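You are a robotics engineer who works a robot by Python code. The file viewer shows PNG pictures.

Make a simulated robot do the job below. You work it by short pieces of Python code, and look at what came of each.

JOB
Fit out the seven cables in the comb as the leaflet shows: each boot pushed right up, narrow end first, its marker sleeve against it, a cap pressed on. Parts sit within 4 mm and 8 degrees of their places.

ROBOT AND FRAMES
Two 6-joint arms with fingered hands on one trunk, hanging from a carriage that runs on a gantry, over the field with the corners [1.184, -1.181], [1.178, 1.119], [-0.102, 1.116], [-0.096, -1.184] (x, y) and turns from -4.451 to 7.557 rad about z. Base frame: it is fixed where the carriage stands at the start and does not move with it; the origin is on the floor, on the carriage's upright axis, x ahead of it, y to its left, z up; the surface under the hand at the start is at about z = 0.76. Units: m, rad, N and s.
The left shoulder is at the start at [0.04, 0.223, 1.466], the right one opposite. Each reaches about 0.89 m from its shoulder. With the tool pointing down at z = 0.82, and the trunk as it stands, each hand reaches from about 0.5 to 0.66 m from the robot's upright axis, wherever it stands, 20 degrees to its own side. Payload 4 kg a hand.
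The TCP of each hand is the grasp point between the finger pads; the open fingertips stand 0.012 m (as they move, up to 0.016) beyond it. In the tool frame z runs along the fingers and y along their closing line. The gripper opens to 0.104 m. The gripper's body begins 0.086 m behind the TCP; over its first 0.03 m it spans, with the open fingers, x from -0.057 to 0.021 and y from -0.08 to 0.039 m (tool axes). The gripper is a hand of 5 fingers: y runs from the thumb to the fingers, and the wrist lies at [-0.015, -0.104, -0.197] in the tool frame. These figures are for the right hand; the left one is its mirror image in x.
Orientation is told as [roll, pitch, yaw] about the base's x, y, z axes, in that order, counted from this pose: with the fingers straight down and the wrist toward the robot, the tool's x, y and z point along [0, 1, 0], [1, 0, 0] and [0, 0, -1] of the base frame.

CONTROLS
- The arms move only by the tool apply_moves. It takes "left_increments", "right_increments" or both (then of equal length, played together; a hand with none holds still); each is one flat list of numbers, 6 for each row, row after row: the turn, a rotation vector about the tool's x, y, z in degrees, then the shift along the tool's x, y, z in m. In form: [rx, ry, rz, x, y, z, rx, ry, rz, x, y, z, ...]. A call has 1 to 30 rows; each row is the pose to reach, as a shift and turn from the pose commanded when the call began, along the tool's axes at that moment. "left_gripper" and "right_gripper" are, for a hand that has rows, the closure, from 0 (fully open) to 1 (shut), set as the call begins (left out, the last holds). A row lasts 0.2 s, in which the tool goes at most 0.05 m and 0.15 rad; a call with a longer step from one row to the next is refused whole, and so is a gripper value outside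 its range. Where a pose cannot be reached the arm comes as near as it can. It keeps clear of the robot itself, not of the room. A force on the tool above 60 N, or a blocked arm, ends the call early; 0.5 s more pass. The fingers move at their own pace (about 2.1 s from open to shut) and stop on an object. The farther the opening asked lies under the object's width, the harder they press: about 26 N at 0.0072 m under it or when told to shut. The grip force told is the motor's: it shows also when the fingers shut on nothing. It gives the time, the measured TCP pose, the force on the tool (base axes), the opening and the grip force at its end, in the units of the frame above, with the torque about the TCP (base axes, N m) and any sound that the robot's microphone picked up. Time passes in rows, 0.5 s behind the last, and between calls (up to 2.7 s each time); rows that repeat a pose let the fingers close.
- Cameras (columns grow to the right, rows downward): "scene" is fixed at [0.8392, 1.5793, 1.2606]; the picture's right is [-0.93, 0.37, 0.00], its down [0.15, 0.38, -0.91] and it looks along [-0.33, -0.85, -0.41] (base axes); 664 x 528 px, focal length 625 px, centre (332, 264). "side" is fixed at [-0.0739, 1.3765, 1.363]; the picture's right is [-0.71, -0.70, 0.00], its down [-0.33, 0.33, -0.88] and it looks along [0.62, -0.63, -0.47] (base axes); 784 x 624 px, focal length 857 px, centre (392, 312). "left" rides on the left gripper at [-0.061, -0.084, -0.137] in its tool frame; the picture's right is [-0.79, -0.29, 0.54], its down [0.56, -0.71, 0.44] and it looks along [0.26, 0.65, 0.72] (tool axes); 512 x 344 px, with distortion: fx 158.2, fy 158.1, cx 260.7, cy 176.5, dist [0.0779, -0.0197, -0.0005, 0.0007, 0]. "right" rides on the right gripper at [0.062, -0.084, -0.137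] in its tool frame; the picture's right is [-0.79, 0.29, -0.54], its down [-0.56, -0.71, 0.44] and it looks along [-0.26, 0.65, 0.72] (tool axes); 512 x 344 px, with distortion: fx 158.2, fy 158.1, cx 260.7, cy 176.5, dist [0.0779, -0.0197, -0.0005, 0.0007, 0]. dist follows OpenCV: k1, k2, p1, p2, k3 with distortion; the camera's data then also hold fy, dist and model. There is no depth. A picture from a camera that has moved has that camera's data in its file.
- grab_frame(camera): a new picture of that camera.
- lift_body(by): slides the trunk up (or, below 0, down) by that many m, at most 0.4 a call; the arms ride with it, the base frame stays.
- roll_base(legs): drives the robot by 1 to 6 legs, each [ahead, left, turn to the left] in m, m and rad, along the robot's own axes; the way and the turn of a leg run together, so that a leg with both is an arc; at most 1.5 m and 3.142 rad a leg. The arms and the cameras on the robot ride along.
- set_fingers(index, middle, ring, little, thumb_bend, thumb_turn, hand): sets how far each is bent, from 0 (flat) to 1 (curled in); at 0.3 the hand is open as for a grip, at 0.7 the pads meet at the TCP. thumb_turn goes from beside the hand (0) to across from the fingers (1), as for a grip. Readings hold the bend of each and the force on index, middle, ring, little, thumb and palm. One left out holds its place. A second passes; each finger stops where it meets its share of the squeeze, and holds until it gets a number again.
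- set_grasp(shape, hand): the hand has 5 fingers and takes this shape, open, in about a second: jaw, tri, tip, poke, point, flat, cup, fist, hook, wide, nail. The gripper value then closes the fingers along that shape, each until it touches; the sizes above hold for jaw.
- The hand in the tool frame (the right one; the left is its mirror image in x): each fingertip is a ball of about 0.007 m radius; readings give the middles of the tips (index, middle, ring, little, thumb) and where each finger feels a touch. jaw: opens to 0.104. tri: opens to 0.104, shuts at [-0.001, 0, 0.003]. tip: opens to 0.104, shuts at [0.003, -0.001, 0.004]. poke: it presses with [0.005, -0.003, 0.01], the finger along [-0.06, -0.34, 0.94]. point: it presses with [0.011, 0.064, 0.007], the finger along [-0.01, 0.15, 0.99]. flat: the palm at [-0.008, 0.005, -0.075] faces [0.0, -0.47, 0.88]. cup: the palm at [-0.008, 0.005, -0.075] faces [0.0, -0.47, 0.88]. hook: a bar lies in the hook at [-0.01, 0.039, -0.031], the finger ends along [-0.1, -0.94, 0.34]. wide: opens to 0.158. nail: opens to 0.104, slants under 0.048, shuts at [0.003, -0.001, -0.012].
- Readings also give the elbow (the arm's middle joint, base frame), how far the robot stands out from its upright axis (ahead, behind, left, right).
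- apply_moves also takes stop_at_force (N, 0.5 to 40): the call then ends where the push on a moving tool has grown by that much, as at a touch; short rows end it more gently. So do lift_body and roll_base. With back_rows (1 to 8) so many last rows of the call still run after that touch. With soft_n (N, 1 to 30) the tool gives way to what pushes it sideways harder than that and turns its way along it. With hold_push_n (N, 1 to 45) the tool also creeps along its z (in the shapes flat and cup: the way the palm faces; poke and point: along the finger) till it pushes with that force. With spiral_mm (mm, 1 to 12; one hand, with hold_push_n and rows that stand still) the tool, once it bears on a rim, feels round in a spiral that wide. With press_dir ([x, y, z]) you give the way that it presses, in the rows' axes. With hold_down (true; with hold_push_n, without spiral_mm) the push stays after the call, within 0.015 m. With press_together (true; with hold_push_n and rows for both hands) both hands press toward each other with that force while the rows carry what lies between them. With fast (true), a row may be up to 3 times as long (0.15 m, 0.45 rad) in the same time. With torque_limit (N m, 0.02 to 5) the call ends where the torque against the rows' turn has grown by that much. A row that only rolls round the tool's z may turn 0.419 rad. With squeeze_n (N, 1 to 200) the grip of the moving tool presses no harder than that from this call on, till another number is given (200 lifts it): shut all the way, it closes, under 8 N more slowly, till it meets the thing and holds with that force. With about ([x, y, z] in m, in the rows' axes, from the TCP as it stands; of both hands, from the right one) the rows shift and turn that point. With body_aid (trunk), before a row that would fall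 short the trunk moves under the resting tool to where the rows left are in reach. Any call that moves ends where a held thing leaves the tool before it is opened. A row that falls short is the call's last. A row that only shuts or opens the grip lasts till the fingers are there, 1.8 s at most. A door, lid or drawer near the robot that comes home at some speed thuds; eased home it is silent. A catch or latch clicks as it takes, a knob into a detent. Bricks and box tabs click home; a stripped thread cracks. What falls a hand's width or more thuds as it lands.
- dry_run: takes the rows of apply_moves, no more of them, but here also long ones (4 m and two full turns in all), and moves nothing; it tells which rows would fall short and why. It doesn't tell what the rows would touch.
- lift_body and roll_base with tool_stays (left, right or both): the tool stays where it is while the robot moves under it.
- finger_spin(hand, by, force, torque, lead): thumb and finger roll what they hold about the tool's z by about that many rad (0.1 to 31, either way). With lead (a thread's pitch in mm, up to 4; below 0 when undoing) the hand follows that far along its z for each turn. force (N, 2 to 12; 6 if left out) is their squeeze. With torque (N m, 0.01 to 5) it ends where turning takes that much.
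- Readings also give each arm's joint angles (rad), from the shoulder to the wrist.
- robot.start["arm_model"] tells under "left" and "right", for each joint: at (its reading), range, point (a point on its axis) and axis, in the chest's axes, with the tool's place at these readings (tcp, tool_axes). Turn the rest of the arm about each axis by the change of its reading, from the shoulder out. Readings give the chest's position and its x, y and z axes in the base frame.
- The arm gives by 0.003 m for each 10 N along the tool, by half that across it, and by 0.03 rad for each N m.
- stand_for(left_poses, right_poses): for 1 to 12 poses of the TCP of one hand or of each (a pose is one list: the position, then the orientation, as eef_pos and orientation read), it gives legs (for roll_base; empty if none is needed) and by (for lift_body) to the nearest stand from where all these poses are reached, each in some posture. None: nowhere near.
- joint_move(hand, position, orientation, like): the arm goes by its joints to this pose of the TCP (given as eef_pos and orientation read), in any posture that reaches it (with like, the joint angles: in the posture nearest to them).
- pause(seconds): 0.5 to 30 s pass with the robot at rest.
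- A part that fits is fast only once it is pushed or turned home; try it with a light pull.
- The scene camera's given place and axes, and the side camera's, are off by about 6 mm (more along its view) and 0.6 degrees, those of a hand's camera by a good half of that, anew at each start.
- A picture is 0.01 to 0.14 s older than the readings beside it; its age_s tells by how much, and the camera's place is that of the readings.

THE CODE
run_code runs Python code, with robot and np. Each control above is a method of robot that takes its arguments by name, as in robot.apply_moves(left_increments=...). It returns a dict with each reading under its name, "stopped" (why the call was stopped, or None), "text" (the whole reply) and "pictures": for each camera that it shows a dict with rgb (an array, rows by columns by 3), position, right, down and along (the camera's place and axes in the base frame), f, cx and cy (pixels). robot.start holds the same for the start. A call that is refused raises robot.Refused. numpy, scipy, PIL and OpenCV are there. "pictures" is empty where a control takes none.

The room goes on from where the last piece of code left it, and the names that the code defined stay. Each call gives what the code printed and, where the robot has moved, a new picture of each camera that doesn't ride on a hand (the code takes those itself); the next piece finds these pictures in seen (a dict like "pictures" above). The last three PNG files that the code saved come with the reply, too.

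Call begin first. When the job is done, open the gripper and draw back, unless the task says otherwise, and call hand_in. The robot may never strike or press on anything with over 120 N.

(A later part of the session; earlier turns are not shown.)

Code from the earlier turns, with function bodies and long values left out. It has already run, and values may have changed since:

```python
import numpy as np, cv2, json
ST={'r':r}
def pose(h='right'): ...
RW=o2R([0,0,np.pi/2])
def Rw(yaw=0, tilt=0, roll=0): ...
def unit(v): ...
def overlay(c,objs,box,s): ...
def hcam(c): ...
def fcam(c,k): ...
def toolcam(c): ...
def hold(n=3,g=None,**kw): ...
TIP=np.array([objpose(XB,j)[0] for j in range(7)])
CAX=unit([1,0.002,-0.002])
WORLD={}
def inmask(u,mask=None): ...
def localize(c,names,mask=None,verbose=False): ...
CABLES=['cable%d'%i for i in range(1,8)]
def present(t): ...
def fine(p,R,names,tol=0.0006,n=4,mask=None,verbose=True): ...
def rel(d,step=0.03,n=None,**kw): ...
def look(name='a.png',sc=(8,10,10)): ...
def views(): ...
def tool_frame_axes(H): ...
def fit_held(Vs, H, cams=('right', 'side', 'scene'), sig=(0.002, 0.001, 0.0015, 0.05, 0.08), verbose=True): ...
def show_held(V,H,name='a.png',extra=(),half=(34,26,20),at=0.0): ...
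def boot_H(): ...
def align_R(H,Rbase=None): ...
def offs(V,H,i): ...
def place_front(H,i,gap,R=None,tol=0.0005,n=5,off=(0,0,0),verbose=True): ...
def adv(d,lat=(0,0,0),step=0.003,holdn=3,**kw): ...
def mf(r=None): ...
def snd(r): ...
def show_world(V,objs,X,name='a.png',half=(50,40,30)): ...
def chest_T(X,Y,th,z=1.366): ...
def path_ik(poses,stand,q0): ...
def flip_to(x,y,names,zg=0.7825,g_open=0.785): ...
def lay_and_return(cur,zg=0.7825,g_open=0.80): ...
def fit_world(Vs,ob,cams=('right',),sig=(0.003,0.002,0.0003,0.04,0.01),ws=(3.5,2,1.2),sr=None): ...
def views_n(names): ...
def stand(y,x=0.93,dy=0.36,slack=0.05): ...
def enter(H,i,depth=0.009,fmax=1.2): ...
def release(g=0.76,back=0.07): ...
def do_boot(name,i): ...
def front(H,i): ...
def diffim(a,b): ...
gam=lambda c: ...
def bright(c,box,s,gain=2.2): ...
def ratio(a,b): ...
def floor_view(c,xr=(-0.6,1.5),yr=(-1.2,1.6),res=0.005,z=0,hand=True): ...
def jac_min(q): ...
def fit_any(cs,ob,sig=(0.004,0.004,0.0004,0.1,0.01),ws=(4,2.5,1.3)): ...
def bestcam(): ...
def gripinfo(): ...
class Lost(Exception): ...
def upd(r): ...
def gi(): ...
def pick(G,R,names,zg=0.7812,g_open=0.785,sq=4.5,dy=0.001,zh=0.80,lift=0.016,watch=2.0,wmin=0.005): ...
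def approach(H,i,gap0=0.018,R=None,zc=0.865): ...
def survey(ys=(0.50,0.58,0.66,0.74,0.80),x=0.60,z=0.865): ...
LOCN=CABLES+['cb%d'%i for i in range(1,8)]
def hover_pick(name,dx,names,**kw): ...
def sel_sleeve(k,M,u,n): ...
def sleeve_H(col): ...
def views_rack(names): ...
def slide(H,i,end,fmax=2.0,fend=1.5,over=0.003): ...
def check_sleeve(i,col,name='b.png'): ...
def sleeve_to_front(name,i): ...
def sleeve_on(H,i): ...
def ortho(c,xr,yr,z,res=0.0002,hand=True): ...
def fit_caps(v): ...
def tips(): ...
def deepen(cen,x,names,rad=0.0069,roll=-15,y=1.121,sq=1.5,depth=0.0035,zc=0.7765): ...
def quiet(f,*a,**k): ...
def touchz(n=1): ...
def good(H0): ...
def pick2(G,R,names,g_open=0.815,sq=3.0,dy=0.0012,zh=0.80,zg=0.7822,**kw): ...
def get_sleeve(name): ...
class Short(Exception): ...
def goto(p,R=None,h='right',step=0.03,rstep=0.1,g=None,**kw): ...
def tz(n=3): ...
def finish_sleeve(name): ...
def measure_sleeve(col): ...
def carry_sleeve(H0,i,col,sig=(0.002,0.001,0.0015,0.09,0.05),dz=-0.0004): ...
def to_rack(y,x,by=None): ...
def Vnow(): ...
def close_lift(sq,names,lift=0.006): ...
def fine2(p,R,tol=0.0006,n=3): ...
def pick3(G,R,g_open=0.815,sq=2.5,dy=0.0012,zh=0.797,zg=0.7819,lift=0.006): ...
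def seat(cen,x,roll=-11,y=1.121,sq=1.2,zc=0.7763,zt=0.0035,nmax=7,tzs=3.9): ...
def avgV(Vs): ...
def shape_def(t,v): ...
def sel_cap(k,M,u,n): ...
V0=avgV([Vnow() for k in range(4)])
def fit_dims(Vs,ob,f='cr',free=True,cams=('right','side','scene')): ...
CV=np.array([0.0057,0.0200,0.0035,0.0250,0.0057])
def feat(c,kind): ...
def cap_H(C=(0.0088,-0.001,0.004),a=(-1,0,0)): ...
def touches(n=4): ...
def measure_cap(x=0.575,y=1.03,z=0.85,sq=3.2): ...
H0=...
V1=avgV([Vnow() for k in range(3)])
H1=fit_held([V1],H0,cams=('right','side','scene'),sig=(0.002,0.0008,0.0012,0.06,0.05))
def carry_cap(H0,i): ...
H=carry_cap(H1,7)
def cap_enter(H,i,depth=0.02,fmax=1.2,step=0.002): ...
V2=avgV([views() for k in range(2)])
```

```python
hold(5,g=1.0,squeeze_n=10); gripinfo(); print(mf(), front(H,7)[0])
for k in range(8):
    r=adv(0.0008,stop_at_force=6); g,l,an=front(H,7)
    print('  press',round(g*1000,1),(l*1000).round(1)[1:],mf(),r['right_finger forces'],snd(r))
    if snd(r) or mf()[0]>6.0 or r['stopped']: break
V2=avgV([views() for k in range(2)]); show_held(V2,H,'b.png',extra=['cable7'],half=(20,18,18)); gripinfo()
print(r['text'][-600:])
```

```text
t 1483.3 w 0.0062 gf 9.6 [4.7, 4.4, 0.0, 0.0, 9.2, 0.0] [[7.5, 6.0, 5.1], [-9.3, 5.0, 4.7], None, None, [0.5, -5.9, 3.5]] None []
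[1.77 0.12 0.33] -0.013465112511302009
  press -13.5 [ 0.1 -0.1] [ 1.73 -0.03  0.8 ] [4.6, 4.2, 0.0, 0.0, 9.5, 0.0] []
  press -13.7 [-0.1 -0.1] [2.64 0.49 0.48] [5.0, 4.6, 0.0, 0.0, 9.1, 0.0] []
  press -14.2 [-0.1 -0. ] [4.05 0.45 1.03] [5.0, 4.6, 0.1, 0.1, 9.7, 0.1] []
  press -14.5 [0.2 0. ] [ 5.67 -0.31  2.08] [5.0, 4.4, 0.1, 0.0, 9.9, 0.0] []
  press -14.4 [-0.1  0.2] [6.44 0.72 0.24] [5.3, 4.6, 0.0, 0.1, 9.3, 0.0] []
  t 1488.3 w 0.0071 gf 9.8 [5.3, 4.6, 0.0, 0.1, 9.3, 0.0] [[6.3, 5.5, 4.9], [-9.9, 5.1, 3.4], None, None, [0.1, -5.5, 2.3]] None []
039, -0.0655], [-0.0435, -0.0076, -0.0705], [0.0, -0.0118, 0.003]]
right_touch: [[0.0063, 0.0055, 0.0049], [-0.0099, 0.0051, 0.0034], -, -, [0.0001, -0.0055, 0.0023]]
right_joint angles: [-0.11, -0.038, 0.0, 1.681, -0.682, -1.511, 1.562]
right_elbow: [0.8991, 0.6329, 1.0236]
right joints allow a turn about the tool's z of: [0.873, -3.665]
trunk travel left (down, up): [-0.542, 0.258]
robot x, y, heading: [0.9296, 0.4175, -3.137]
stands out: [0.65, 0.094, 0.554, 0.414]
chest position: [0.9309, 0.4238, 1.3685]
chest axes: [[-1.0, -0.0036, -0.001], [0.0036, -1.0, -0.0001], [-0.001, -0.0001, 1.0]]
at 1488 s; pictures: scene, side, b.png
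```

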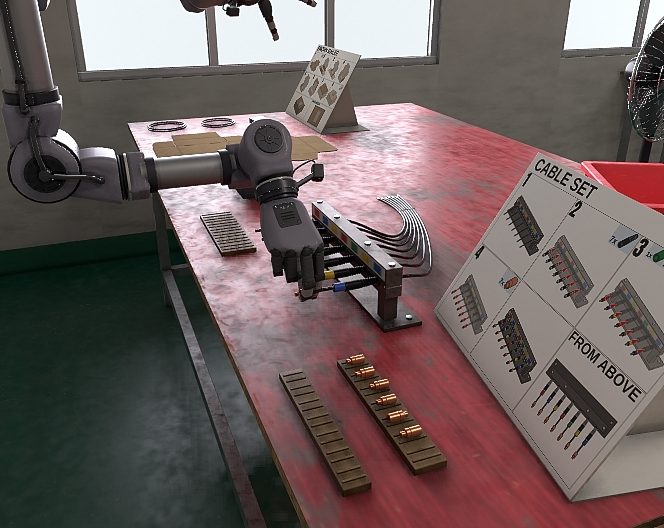

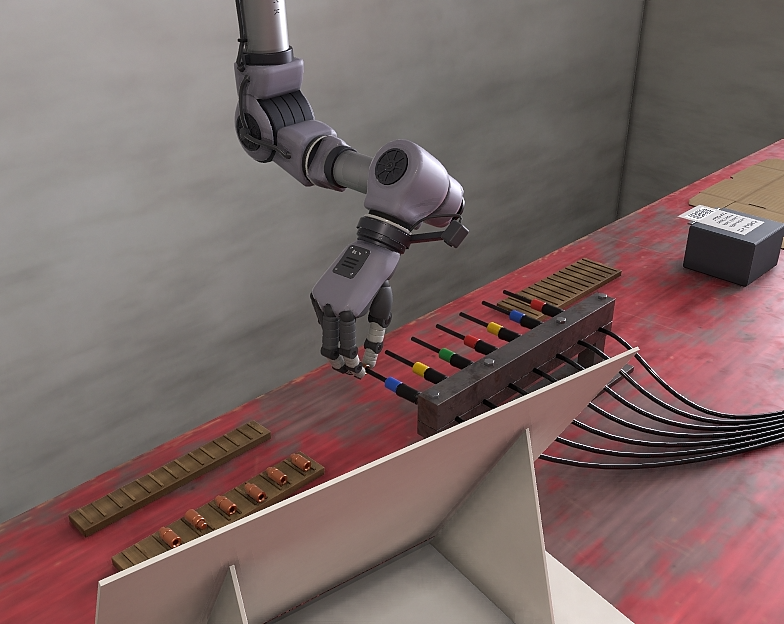

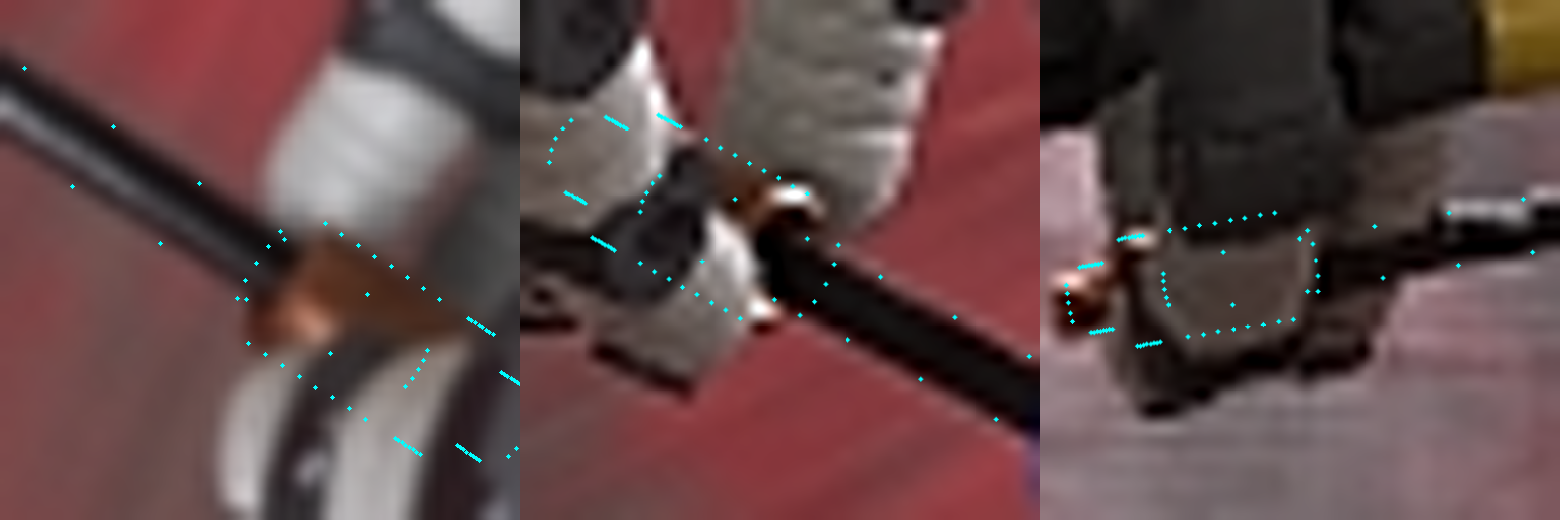

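```python
for k in range(7):
    r=adv(-0.0012,stop_at_force=6); g,l,an=front(H,7)
    print('  pull',round(g*1000,1),(l*1000).round(1)[1:],mf(),r['right_finger forces'],snd(r))
    if mf()[0]<-2.5 or g>-0.0105: break
V2=avgV([views() for k in range(2)]); show_held(V2,H,'b.png',extra=['cable7'],half=(20,18,18)); gripinfo()
```

```text
pull -14.1 [ 0.  -0.1] [5.44 0.21 1.03] [5.2, 4.6, 0.0, 0.0, 9.6, 0.1] []
  pull -13.9 [-0.1 -0.1] [4.22 0.52 0.83] [5.3, 4.5, 0.1, 0.0, 9.3, 0.1] []
  pull -13.9 [0.2 0.1] [ 3.12 -0.31  0.49] [5.3, 4.1, 0.0, 0.0, 9.7, 0.1] []
  pull -13.3 [0.2 0.3] [ 0.76 -0.33  0.41] [5.1, 3.9, 0.0, 0.1, 9.3, 0.1] []
  pull -12.4 [-0.1  0.3] [-0.16  0.14  0.23] [5.2, 4.4, 0.0, 0.0, 9.8, 0.0] []
  pull -11.1 [0.3 0.3] [-0.36 -0.78  0.43] [5.0, 4.4, 0.1, 0.0, 9.9, 0.0] []
  pull -9.8 [0.3 0.5] [-0.2  -0.95  0.26] [4.8, 4.2, 0.1, 0.1, 9.6, 0.0] []
  t 1495.3 w 0.0067 gf 9.6 [4.8, 4.2, 0.1, 0.1, 9.6, 0.0] [[7.0, 5.9, 5.2], [-10.7, 4.7, 3.3], None, None, [0.0, -5.5, 4.2]] None []
at 1495 s; pictures: scene, side, b.png
```

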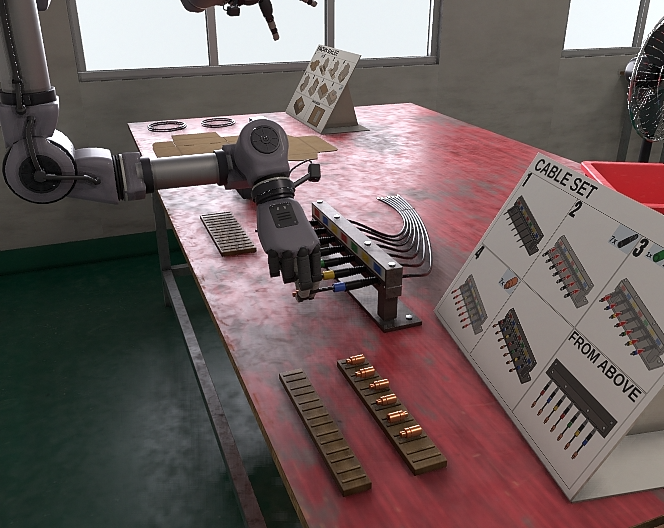

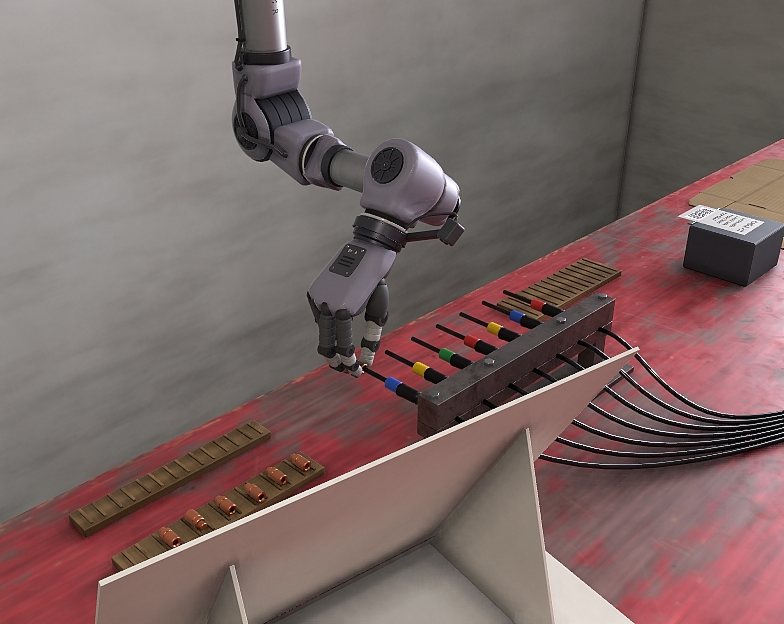

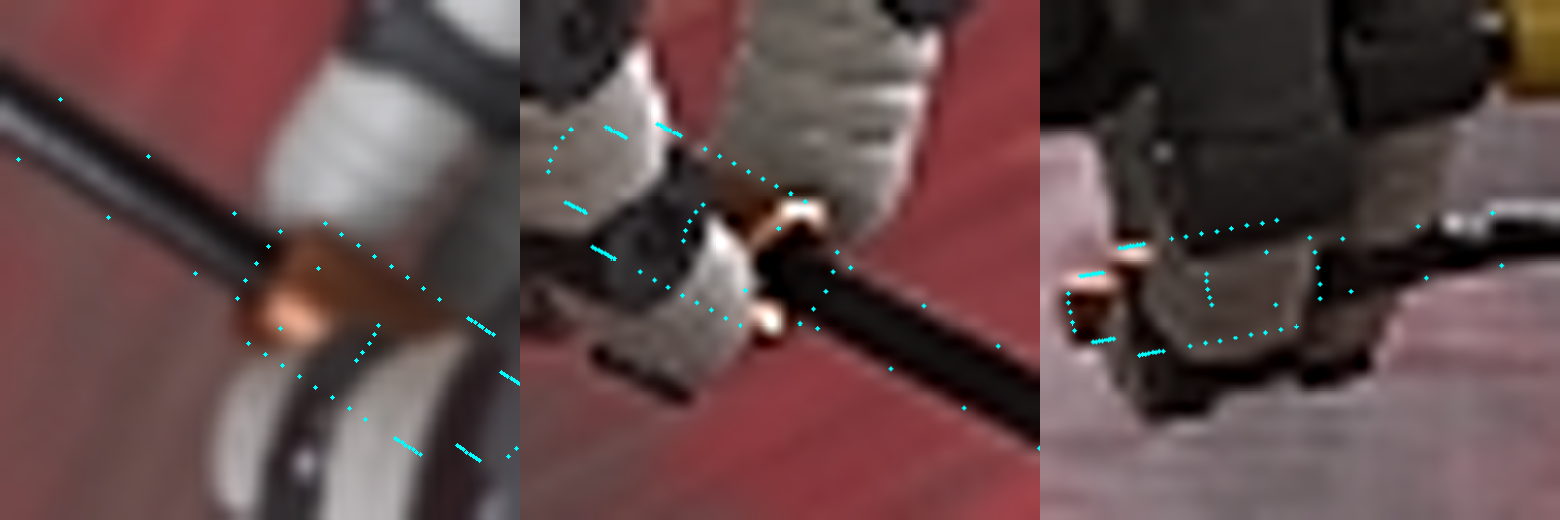

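```python
r=adv(0.0035,step=0.002,lat=-0.7*front(H,7)[1],stop_at_force=4)
hold(5,g=1.0,squeeze_n=19); gripinfo(); print(mf(), front(H,7)[0])
for k in range(10):
    r=adv(0.0012,stop_at_force=8); g,l,an=front(H,7)
    print('  press',round(g*1000,1),(l*1000).round(1)[1:],mf(),r['right_finger forces'],snd(r))
    if snd(r) or mf()[0]>11.5 or r['stopped'] or g<-0.0185: break
V2=avgV([views() for k in range(2)]); show_held(V2,H,'b.png',extra=['cable7'],half=(20,18,18)); gripinfo()
```

```text
t 1497.6 w 0.0059 gf 18.8 [8.4, 9.2, 0.0, 0.0, 18.0, 0.0] [[7.4, 6.0, 4.1], [-10.1, 5.0, 4.6], None, None, [-1.1, -6.0, 3.4]] None []
[ 0.17 -0.42  0.13] -0.013446399795248096
  press -13.8 [0.3 0.5] [ 0.89 -0.78  0.12] [8.5, 9.0, 0.1, 0.1, 18.3, 0.1] []
  press -13.8 [ 0.1 -0.2] [2.61 0.48 0.48] [8.9, 9.4, 0.0, 0.0, 17.8, 0.0] []
  press -14.0 [ 0.2 -0.4] [4.85 0.72 2.05] [9.2, 9.4, 0.0, 0.1, 18.4, 0.0] []
  press -14.3 [ 0.1 -0.3] [6.42 0.72 2.19] [9.4, 9.6, 0.0, 0.1, 18.2, 0.0] []
  press -14.8 [0.2 0.1] [7.91 0.53 2.73] [9.3, 9.5, 0.1, 0.0, 18.6, 0.0] []
  SOUND [('heard', 'snap')]
  press -15.0 [0.3 0.3] [ 9.94 -0.62  4.09] [9.3, 9.0, 0.0, 0.0, 18.8, 0.0] [('heard', 'snap')]
  t 1503.8 w 0.0059 gf 18.8 [9.3, 9.0, 0.0, 0.0, 18.8, 0.0] [[6.7, 6.3, 3.7], [-10.1, 5.4, 3.7], None, None, [-0.3, -5.9, 3.3]] None [('heard', 'snap')]
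at 1504 s; pictures: scene, side, b.png
```

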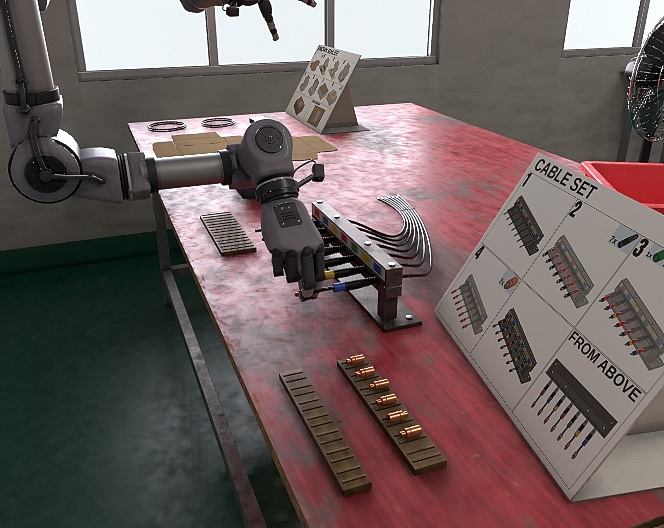

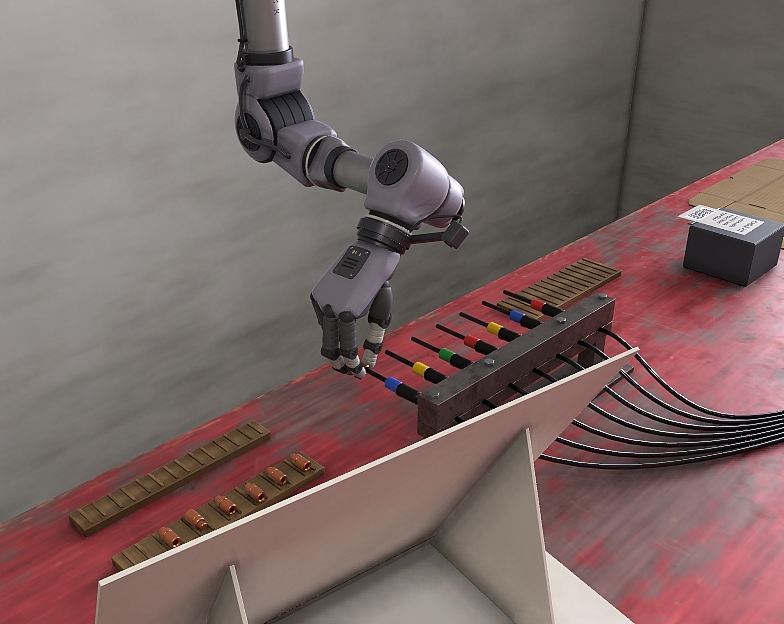

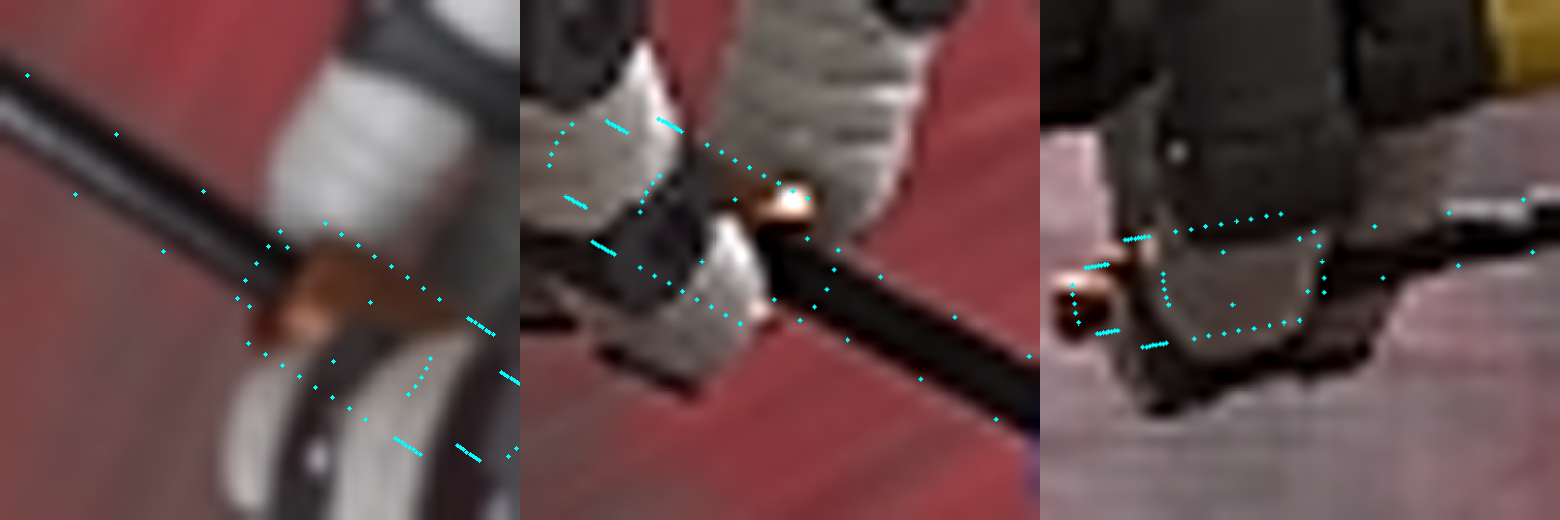

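```python
def pull_test(H,i,f=-2.0):
    for k in range(12):
        d=max(0.001,min(0.003,(mf()[0]-f)*0.0005))
        r=adv(-d,stop_at_force=8); g,l,an=front(H,i)
        print('  pull',round(g*1000,1),(l*1000).round(1)[1:],mf(),snd(r))
        if mf()[0]<f or g>-0.0105: break
    return mf()[0]<f and g<-0.0105
fast=pull_test(H,7); print(fast)
if fast:
    adv(0.0012); release(g=0.78,back=0.03)
    V=avgV([views() for k in range(2)])
    Cc=TIP[6]-0.0133*CAX
    show_world(V,[('capF',Cc,CAX,CV)],Cc,'c.png',half=(36,26,22))
```

```text
pull -14.4 [0.2 0.3] [6.53 1.39 2.35] []
  pull -13.6 [0.1 0.5] [3.35 1.7  1.34] []
  pull -12.8 [0.2 0.5] [0.29 0.62 2.08] []
  pull -12.2 [-0.1  0.3] [-3.16  1.   -0.06] []
True
at 1514 s; pictures: scene, side, c.png
```

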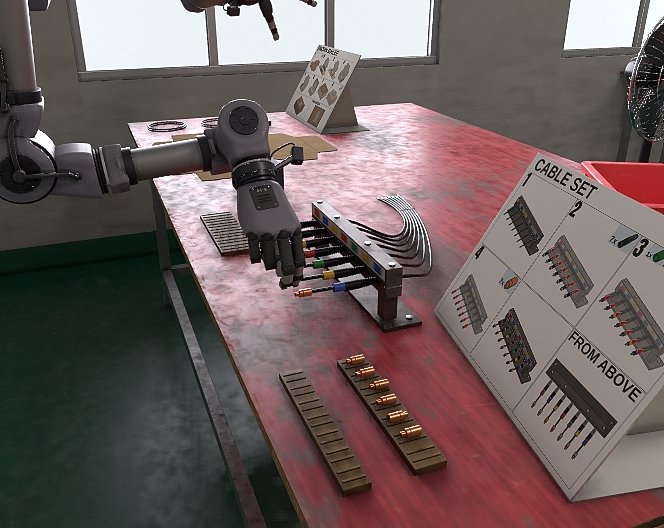

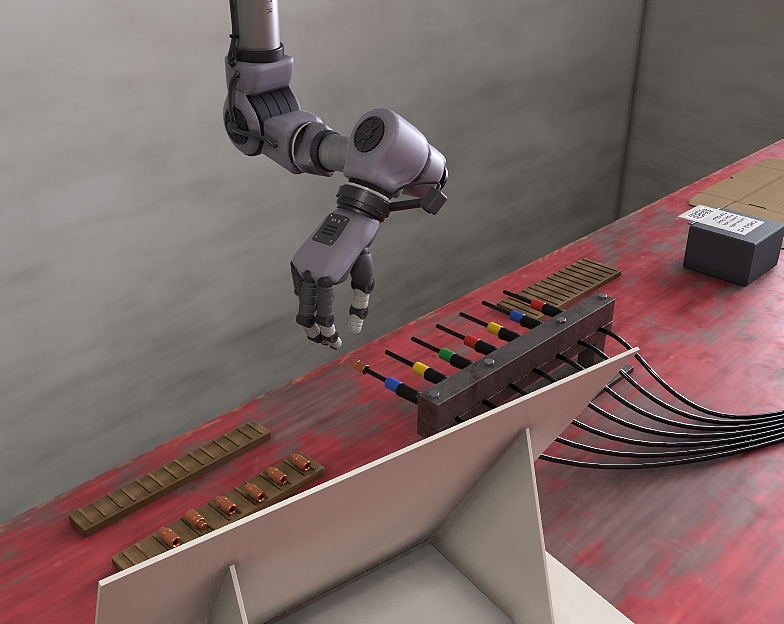

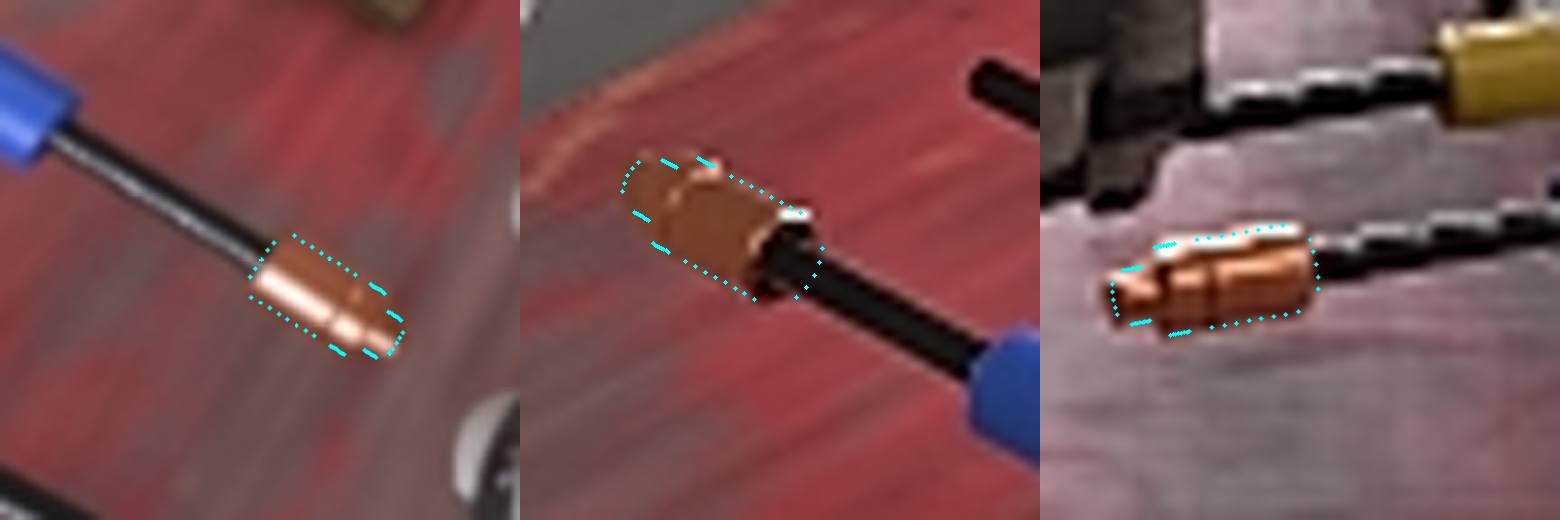

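```python
Hv=dict(C=np.array([0.0088,-0.0011,0.004]),a=np.array([-1.,0,0]))
Rv=align_R(Hv)
T=TIP[5]+(-0.0677)*CAX-Rv@Hv['C']
goto([0.58,T[1],0.865],Rv,g=0.79); goto([T[0]+0.001,T[1],0.858],Rv,step=0.015); hold(2)
place_front(Hv,6,-0.0672,R=Rv,off=(0,0,0.022),verbose=False,n=3,tol=0.0007)
r=rel([0,0,-0.022],step=0.004,stop_at_force=2.5); hold(2)
place_front(Hv,6,-0.0675,R=Rv,verbose=False,n=3,tol=0.0006); print(front(Hv,6)[:2],mf(),ST['r']['right_finger forces'])
hold(8,g=1.0,squeeze_n=4); gripinfo(); hold(4,g=1.0,squeeze_n=17); gripinfo(); print(mf())
for k in range(10):
    r=adv(0.0013,stop_at_force=8); g,l,an=front(Hv,6)
    print('  press',round(g*1000,1),(l*1000).round(1)[1:],mf(),r['right_finger forces'],snd(r))
    if snd(r) or mf()[0]>12 or r['stopped'] or g<-0.074: break
look('a.png')
```

```text
(np.float64(-0.06670602468605742), array([ 0.    , -0.    ,  0.0002])) [-0.1 -0.7 -0.5] [0.0, 0.0, 0.0, 0.1, 0.0, 0.0]
  t 1521.5 w 0.0088 gf 4.3 [2.3, 1.8, 0.0, 0.1, 4.3, 0.0] [[7.3, 6.9, 5.0], [-8.3, 6.4, 3.9], None, None, [-0.5, -6.9, 4.2]] None []
  t 1522.4 w 0.0081 gf 17.1 [7.9, 7.6, 0.0, 0.1, 16.0, 0.1] [[6.2, 7.5, 3.8], [-7.6, 6.9, 4.4], None, None, [0.5, -7.2, 2.8]] None []
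[ 0.28 -0.3   1.51]
  press -67.5 [-0.1  0.1] [ 2.92 -1.4   1.83] [7.9, 8.1, 0.0, 0.0, 16.8, 0.0] []
  press -67.4 [-0.2 -0.1] [ 4.08 -0.77  1.74] [8.1, 8.7, 0.1, 0.1, 16.5, 0.0] []
  press -67.7 [ 0.  -0.8] [ 5.81 -0.79  2.62] [8.2, 9.2, 0.1, 0.1, 17.1, 0.0] []
  press -68.0 [ 0.1 -0.7] [7.28 0.12 3.  ] [8.6, 9.3, 0.0, 0.0, 17.1, 0.0] []
  press -68.4 [ 0.1 -0.7] [ 9.61 -0.53  4.67] [8.6, 9.4, 0.0, 0.0, 17.9, 0.0] []
  press -69.2 [ 0.3 -0.8] [11.58 -1.33  5.61] [8.5, 8.7, 0.1, 0.0, 18.4, 0.2] []
  press -69.6 [ 0.2 -1. ] [12.39 -0.33  5.27] [8.5, 8.4, 0.1, 0.0, 17.4, 0.0] []
at 1529 s; pictures: scene, side, a.png
```

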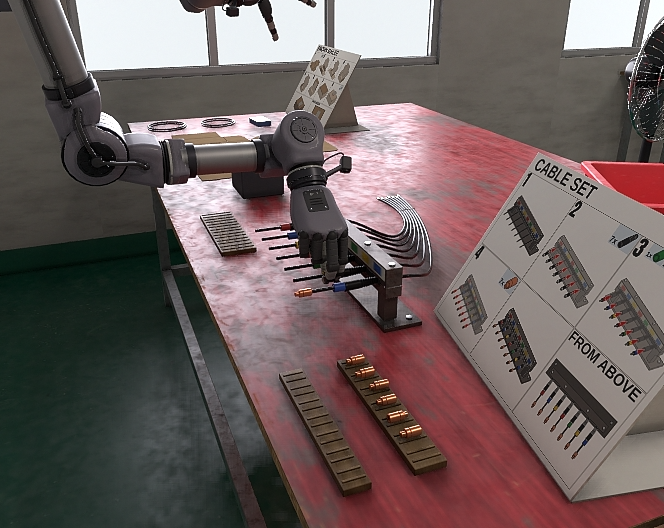

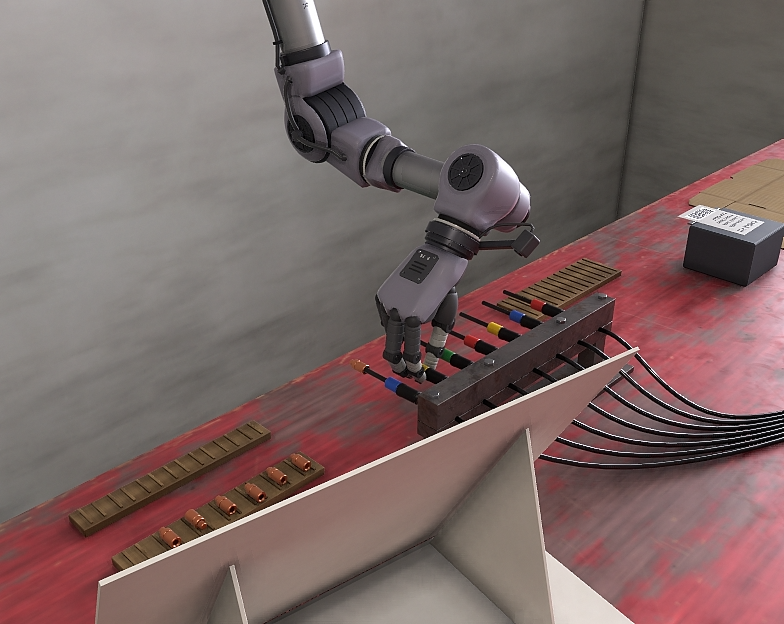

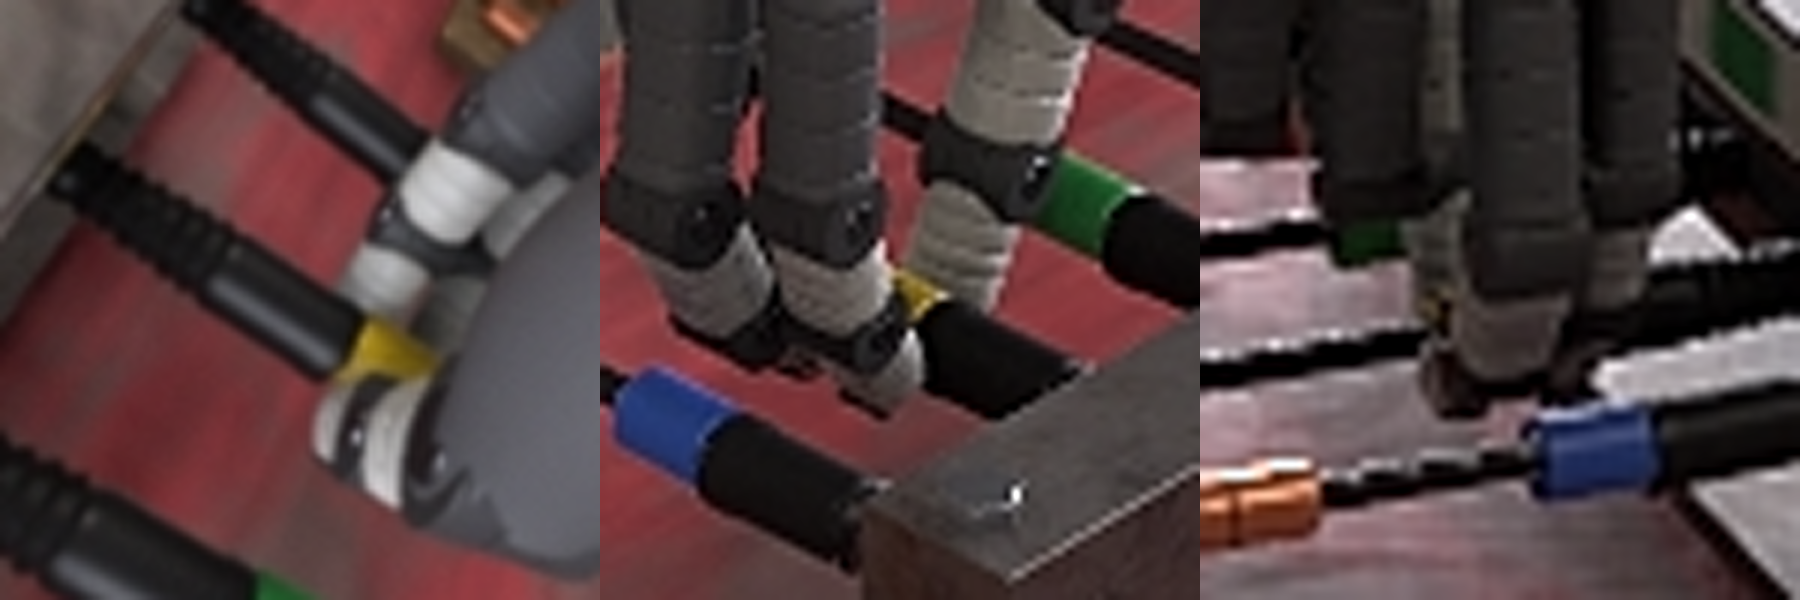

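```python
for k in range(6):
    if mf()[0]<3.0: break
    r=adv(-max(0.0008,min(0.003,(mf()[0]-2.2)*0.0005))); print(round(front(Hv,6)[0]*1000,1),mf())
hold(4,g=1.0,squeeze_n=4); print(mf())
release(g=0.78,back=0.075); check_sleeve(6,'y','c.png')
```

```text
-68.7 [9.02 0.07 2.6 ]
-67.8 [4.09 0.53 1.03]
-67.6 [3.39 0.14 1.08]
-67.7 [2.9  0.74 0.55]
[2.16 0.47 0.76]
  fit [0.5014 0.7381 0.8293] [ 1.     -0.0021  0.0094] n 31 med 0.21
  sleeve front at -67.3 (boot end -68.4 )
at 1539 s; pictures: scene, side, c.png
```

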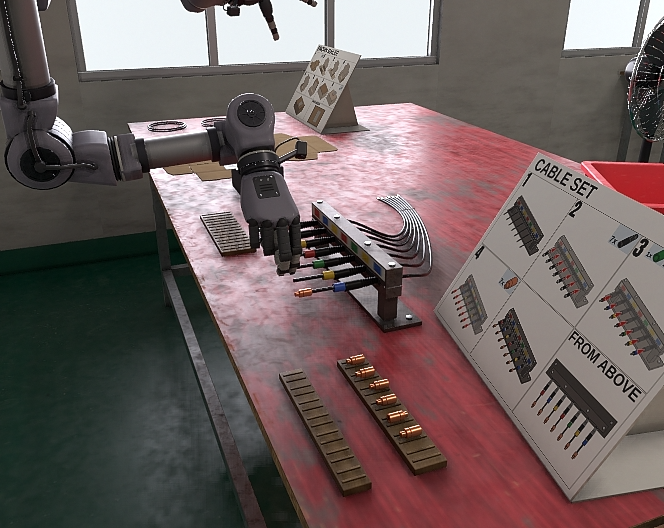

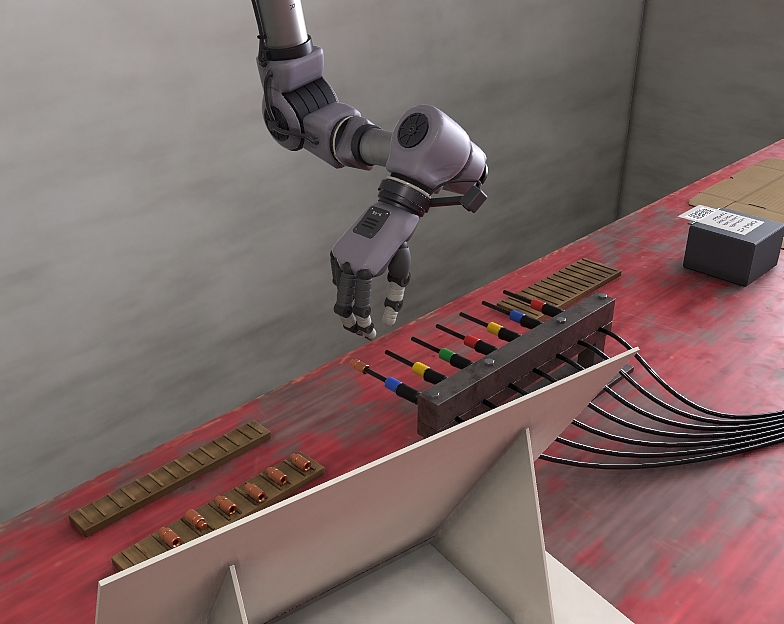

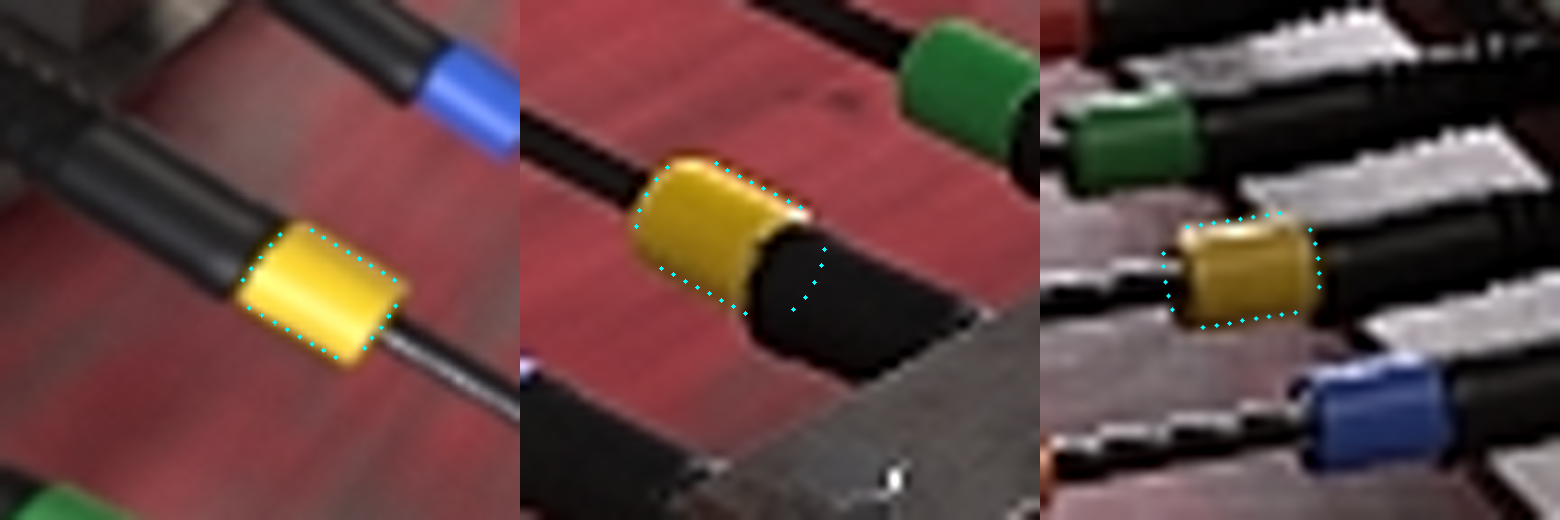

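```python
CVR=np.array([0.0063,0.0212,0.0038,0.0257,0.0061])
for i in range(1,8): WORLD['cs%d'%i]['smin']=0.002
LOCN=CABLES+['cb%d'%i for i in range(1,8)]
def see_cap(name,show='c.png'):
    b=WORLD[name]; sgn=b['a'][0]; mid=b['C']+0.012*b['a']
    goto([mid[0]+0.018,mid[1]+0.001,0.822],RW,step=0.015,g=0.83); hold(3)
    V=avgV([Vnow() for k in range(3)])
    o=fit_dims([V],dict(t='capF',v=CVR,C=b['C']-[0,0,0.0003],a=b['a'].copy()),free=False)
    show_world(V,[('capF',o['C'],o['a'],o['v'])],mid,show,half=(22,20,18))
    return o
def get_cap(name,xs=0.535):
    b=WORLD[name]; to_rack(b['C'][1],b['C'][0]+0.025)
    o=see_cap(name)
    if np.linalg.norm(o['C']-b['C'])>0.003 or abs(o['a'][1])>0.08: print('cap not as expected'); return None
    G=o['C']+0.0094*o['a']
    if not pick3(G,Rw(0,0,-1),g_open=0.83,sq=2.4,zg=0.7819,dy=0.001): return None
    b['gone']=True
    z=seat(np.array([-0.002,-0.0006,0.007]),xs,roll=-14,y=1.1213,zc=0.7756,zt=0.0036)
    if not z>2.9: print('too deep'); return None
    return measure_cap()
def goodcap(H0): return H0 is not None and 0.002<H0['C'][2]<0.0064 and 0.007<H0['C'][0]<0.011 and abs(H0['a'][1])<0.12 and min(np.array(ST['r']['right_finger forces'])[[0,1,4]])>0.7
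H=None
H0=get_cap('cap6')
if goodcap(H0): H=carry_cap(H0,1)
```

```text
fit [0.5205 1.072  0.7752] [ 1.     -0.0077 -0.0042] [0.0063 0.0212 0.0038 0.0257 0.0061] [('right', 41), ('side', 23), ('scene', 35)] 0.8
  hover err [-0.7 -1.1] [[6.5, 16.0, 4.2], [-9.2, 15.0, 4.1], [-0.2, -17.1, 3.9]]
  down [0.5301 1.0722 0.7826] [-0.17 -0.02  1.46] [1.1, 0.0, 0.0, 0.0, 0.0, 0.1] [[6.5, 16.0, 4.2], [-9.2, 15.0, 4.1], [0.3, -16.5, 2.2]]
  t 1554.8 w 0.0079 gf 1.8 [2.0, 3.5, 0.1, 0.0, 2.0, 0.1] [[6.8, 6.3, 6.5], [-10.2, 8.3, 10.7], None, None, [0.4, -6.0, 4.5]] None []
  shut [0.5309 1.0737 0.7831] [0.31 1.66 2.43] [[5.1, 11.5, 3.6], [-9.7, 10.2, 4.4], [0.3, -11.9, 1.7]]
  t 1556.6 w 0.0074 gf 2.6 [1.7, 0.7, 0.0, 0.1, 2.3, 0.1] [[6.1, 5.1, 4.8], [-8.9, 5.8, 6.6], None, None, [-0.3, -5.1, 5.5]] None []
  seat 0 [0.5347 1.1224 0.7784] [ 0.61 -0.19  1.49] touch z 5.2 [1.0, 0.8, 0.0, 0.0, 2.2, 0.1]
  seat 1 [0.5349 1.1224 0.7779] [-0.02 -0.33  2.08] touch z 4.7 [0.9, 0.8, 0.1, 0.1, 2.7, 0.0]
  seat 2 [0.5348 1.1223 0.777 ] [-0.49 -0.38  3.34] touch z 4.5 [1.0, 0.7, 0.1, 0.0, 3.2, 0.0]
  seat 3 [0.5351 1.1212 0.7764] [ 0.54 -0.75  2.49] touch z 3.4 [1.2, 0.1, 0.0, 0.1, 2.9, 0.0]
  t 1569.1 w 0.0081 gf 1.1 [1.3, 0.7, 0.0, 0.0, 2.0, 0.0] [[6.3, 5.4, 3.6], [-9.4, 4.6, 3.7], None, None, [0.1, -6.3, 3.9]] None []
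  touch z 3.92
  t 1574.0 w 0.007 gf 2.6 [2.0, 1.1, 0.0, 0.1, 3.2, 0.1] [[6.4, 4.2, 4.2], [-8.6, 4.7, 4.3], None, None, [-0.3, -7.1, 3.8]] None []
  touches [[6.2, 4.9, 3.9], [-8.8, 5.1, 3.9], [-0.1, -7.0, 4.1]]
  held C [ 9.9331 -1.4595  5.0606] a [-0.9987  0.0106 -0.05  ] grip [ 0.9449 -1.3642  4.6109] n [('right', 7), ('side', 15), ('scene', 12)] med 0.35 sd [ 0.2612  0.1917  0.2688 29.4191 27.1328]
  t 1581.9 w 0.0065 gf 3.6 [1.8, 1.3, 0.0, 0.1, 3.2, 0.1] [[5.4, 5.1, 3.9], [-8.8, 4.8, 4.8], None, None, [-0.6, -7.4, 3.4]] None []
  held C [10.0509 -1.9036  5.1818] a [-0.9986  0.0167 -0.0509] grip [ 1.0638 -1.7534  4.724 ] n [('right', 6), ('side', 5)] med 0.32 sd [ 0.3401  0.2894  0.3958 27.7199 28.758 ]
(np.float64(0.003793361225420365), array([-0.    , -0.    , -0.0002]), array([-0.0005,  0.1816,  0.0918]))
at 1584 s; pictures: scene, side, c.png, a.png, b.png
```

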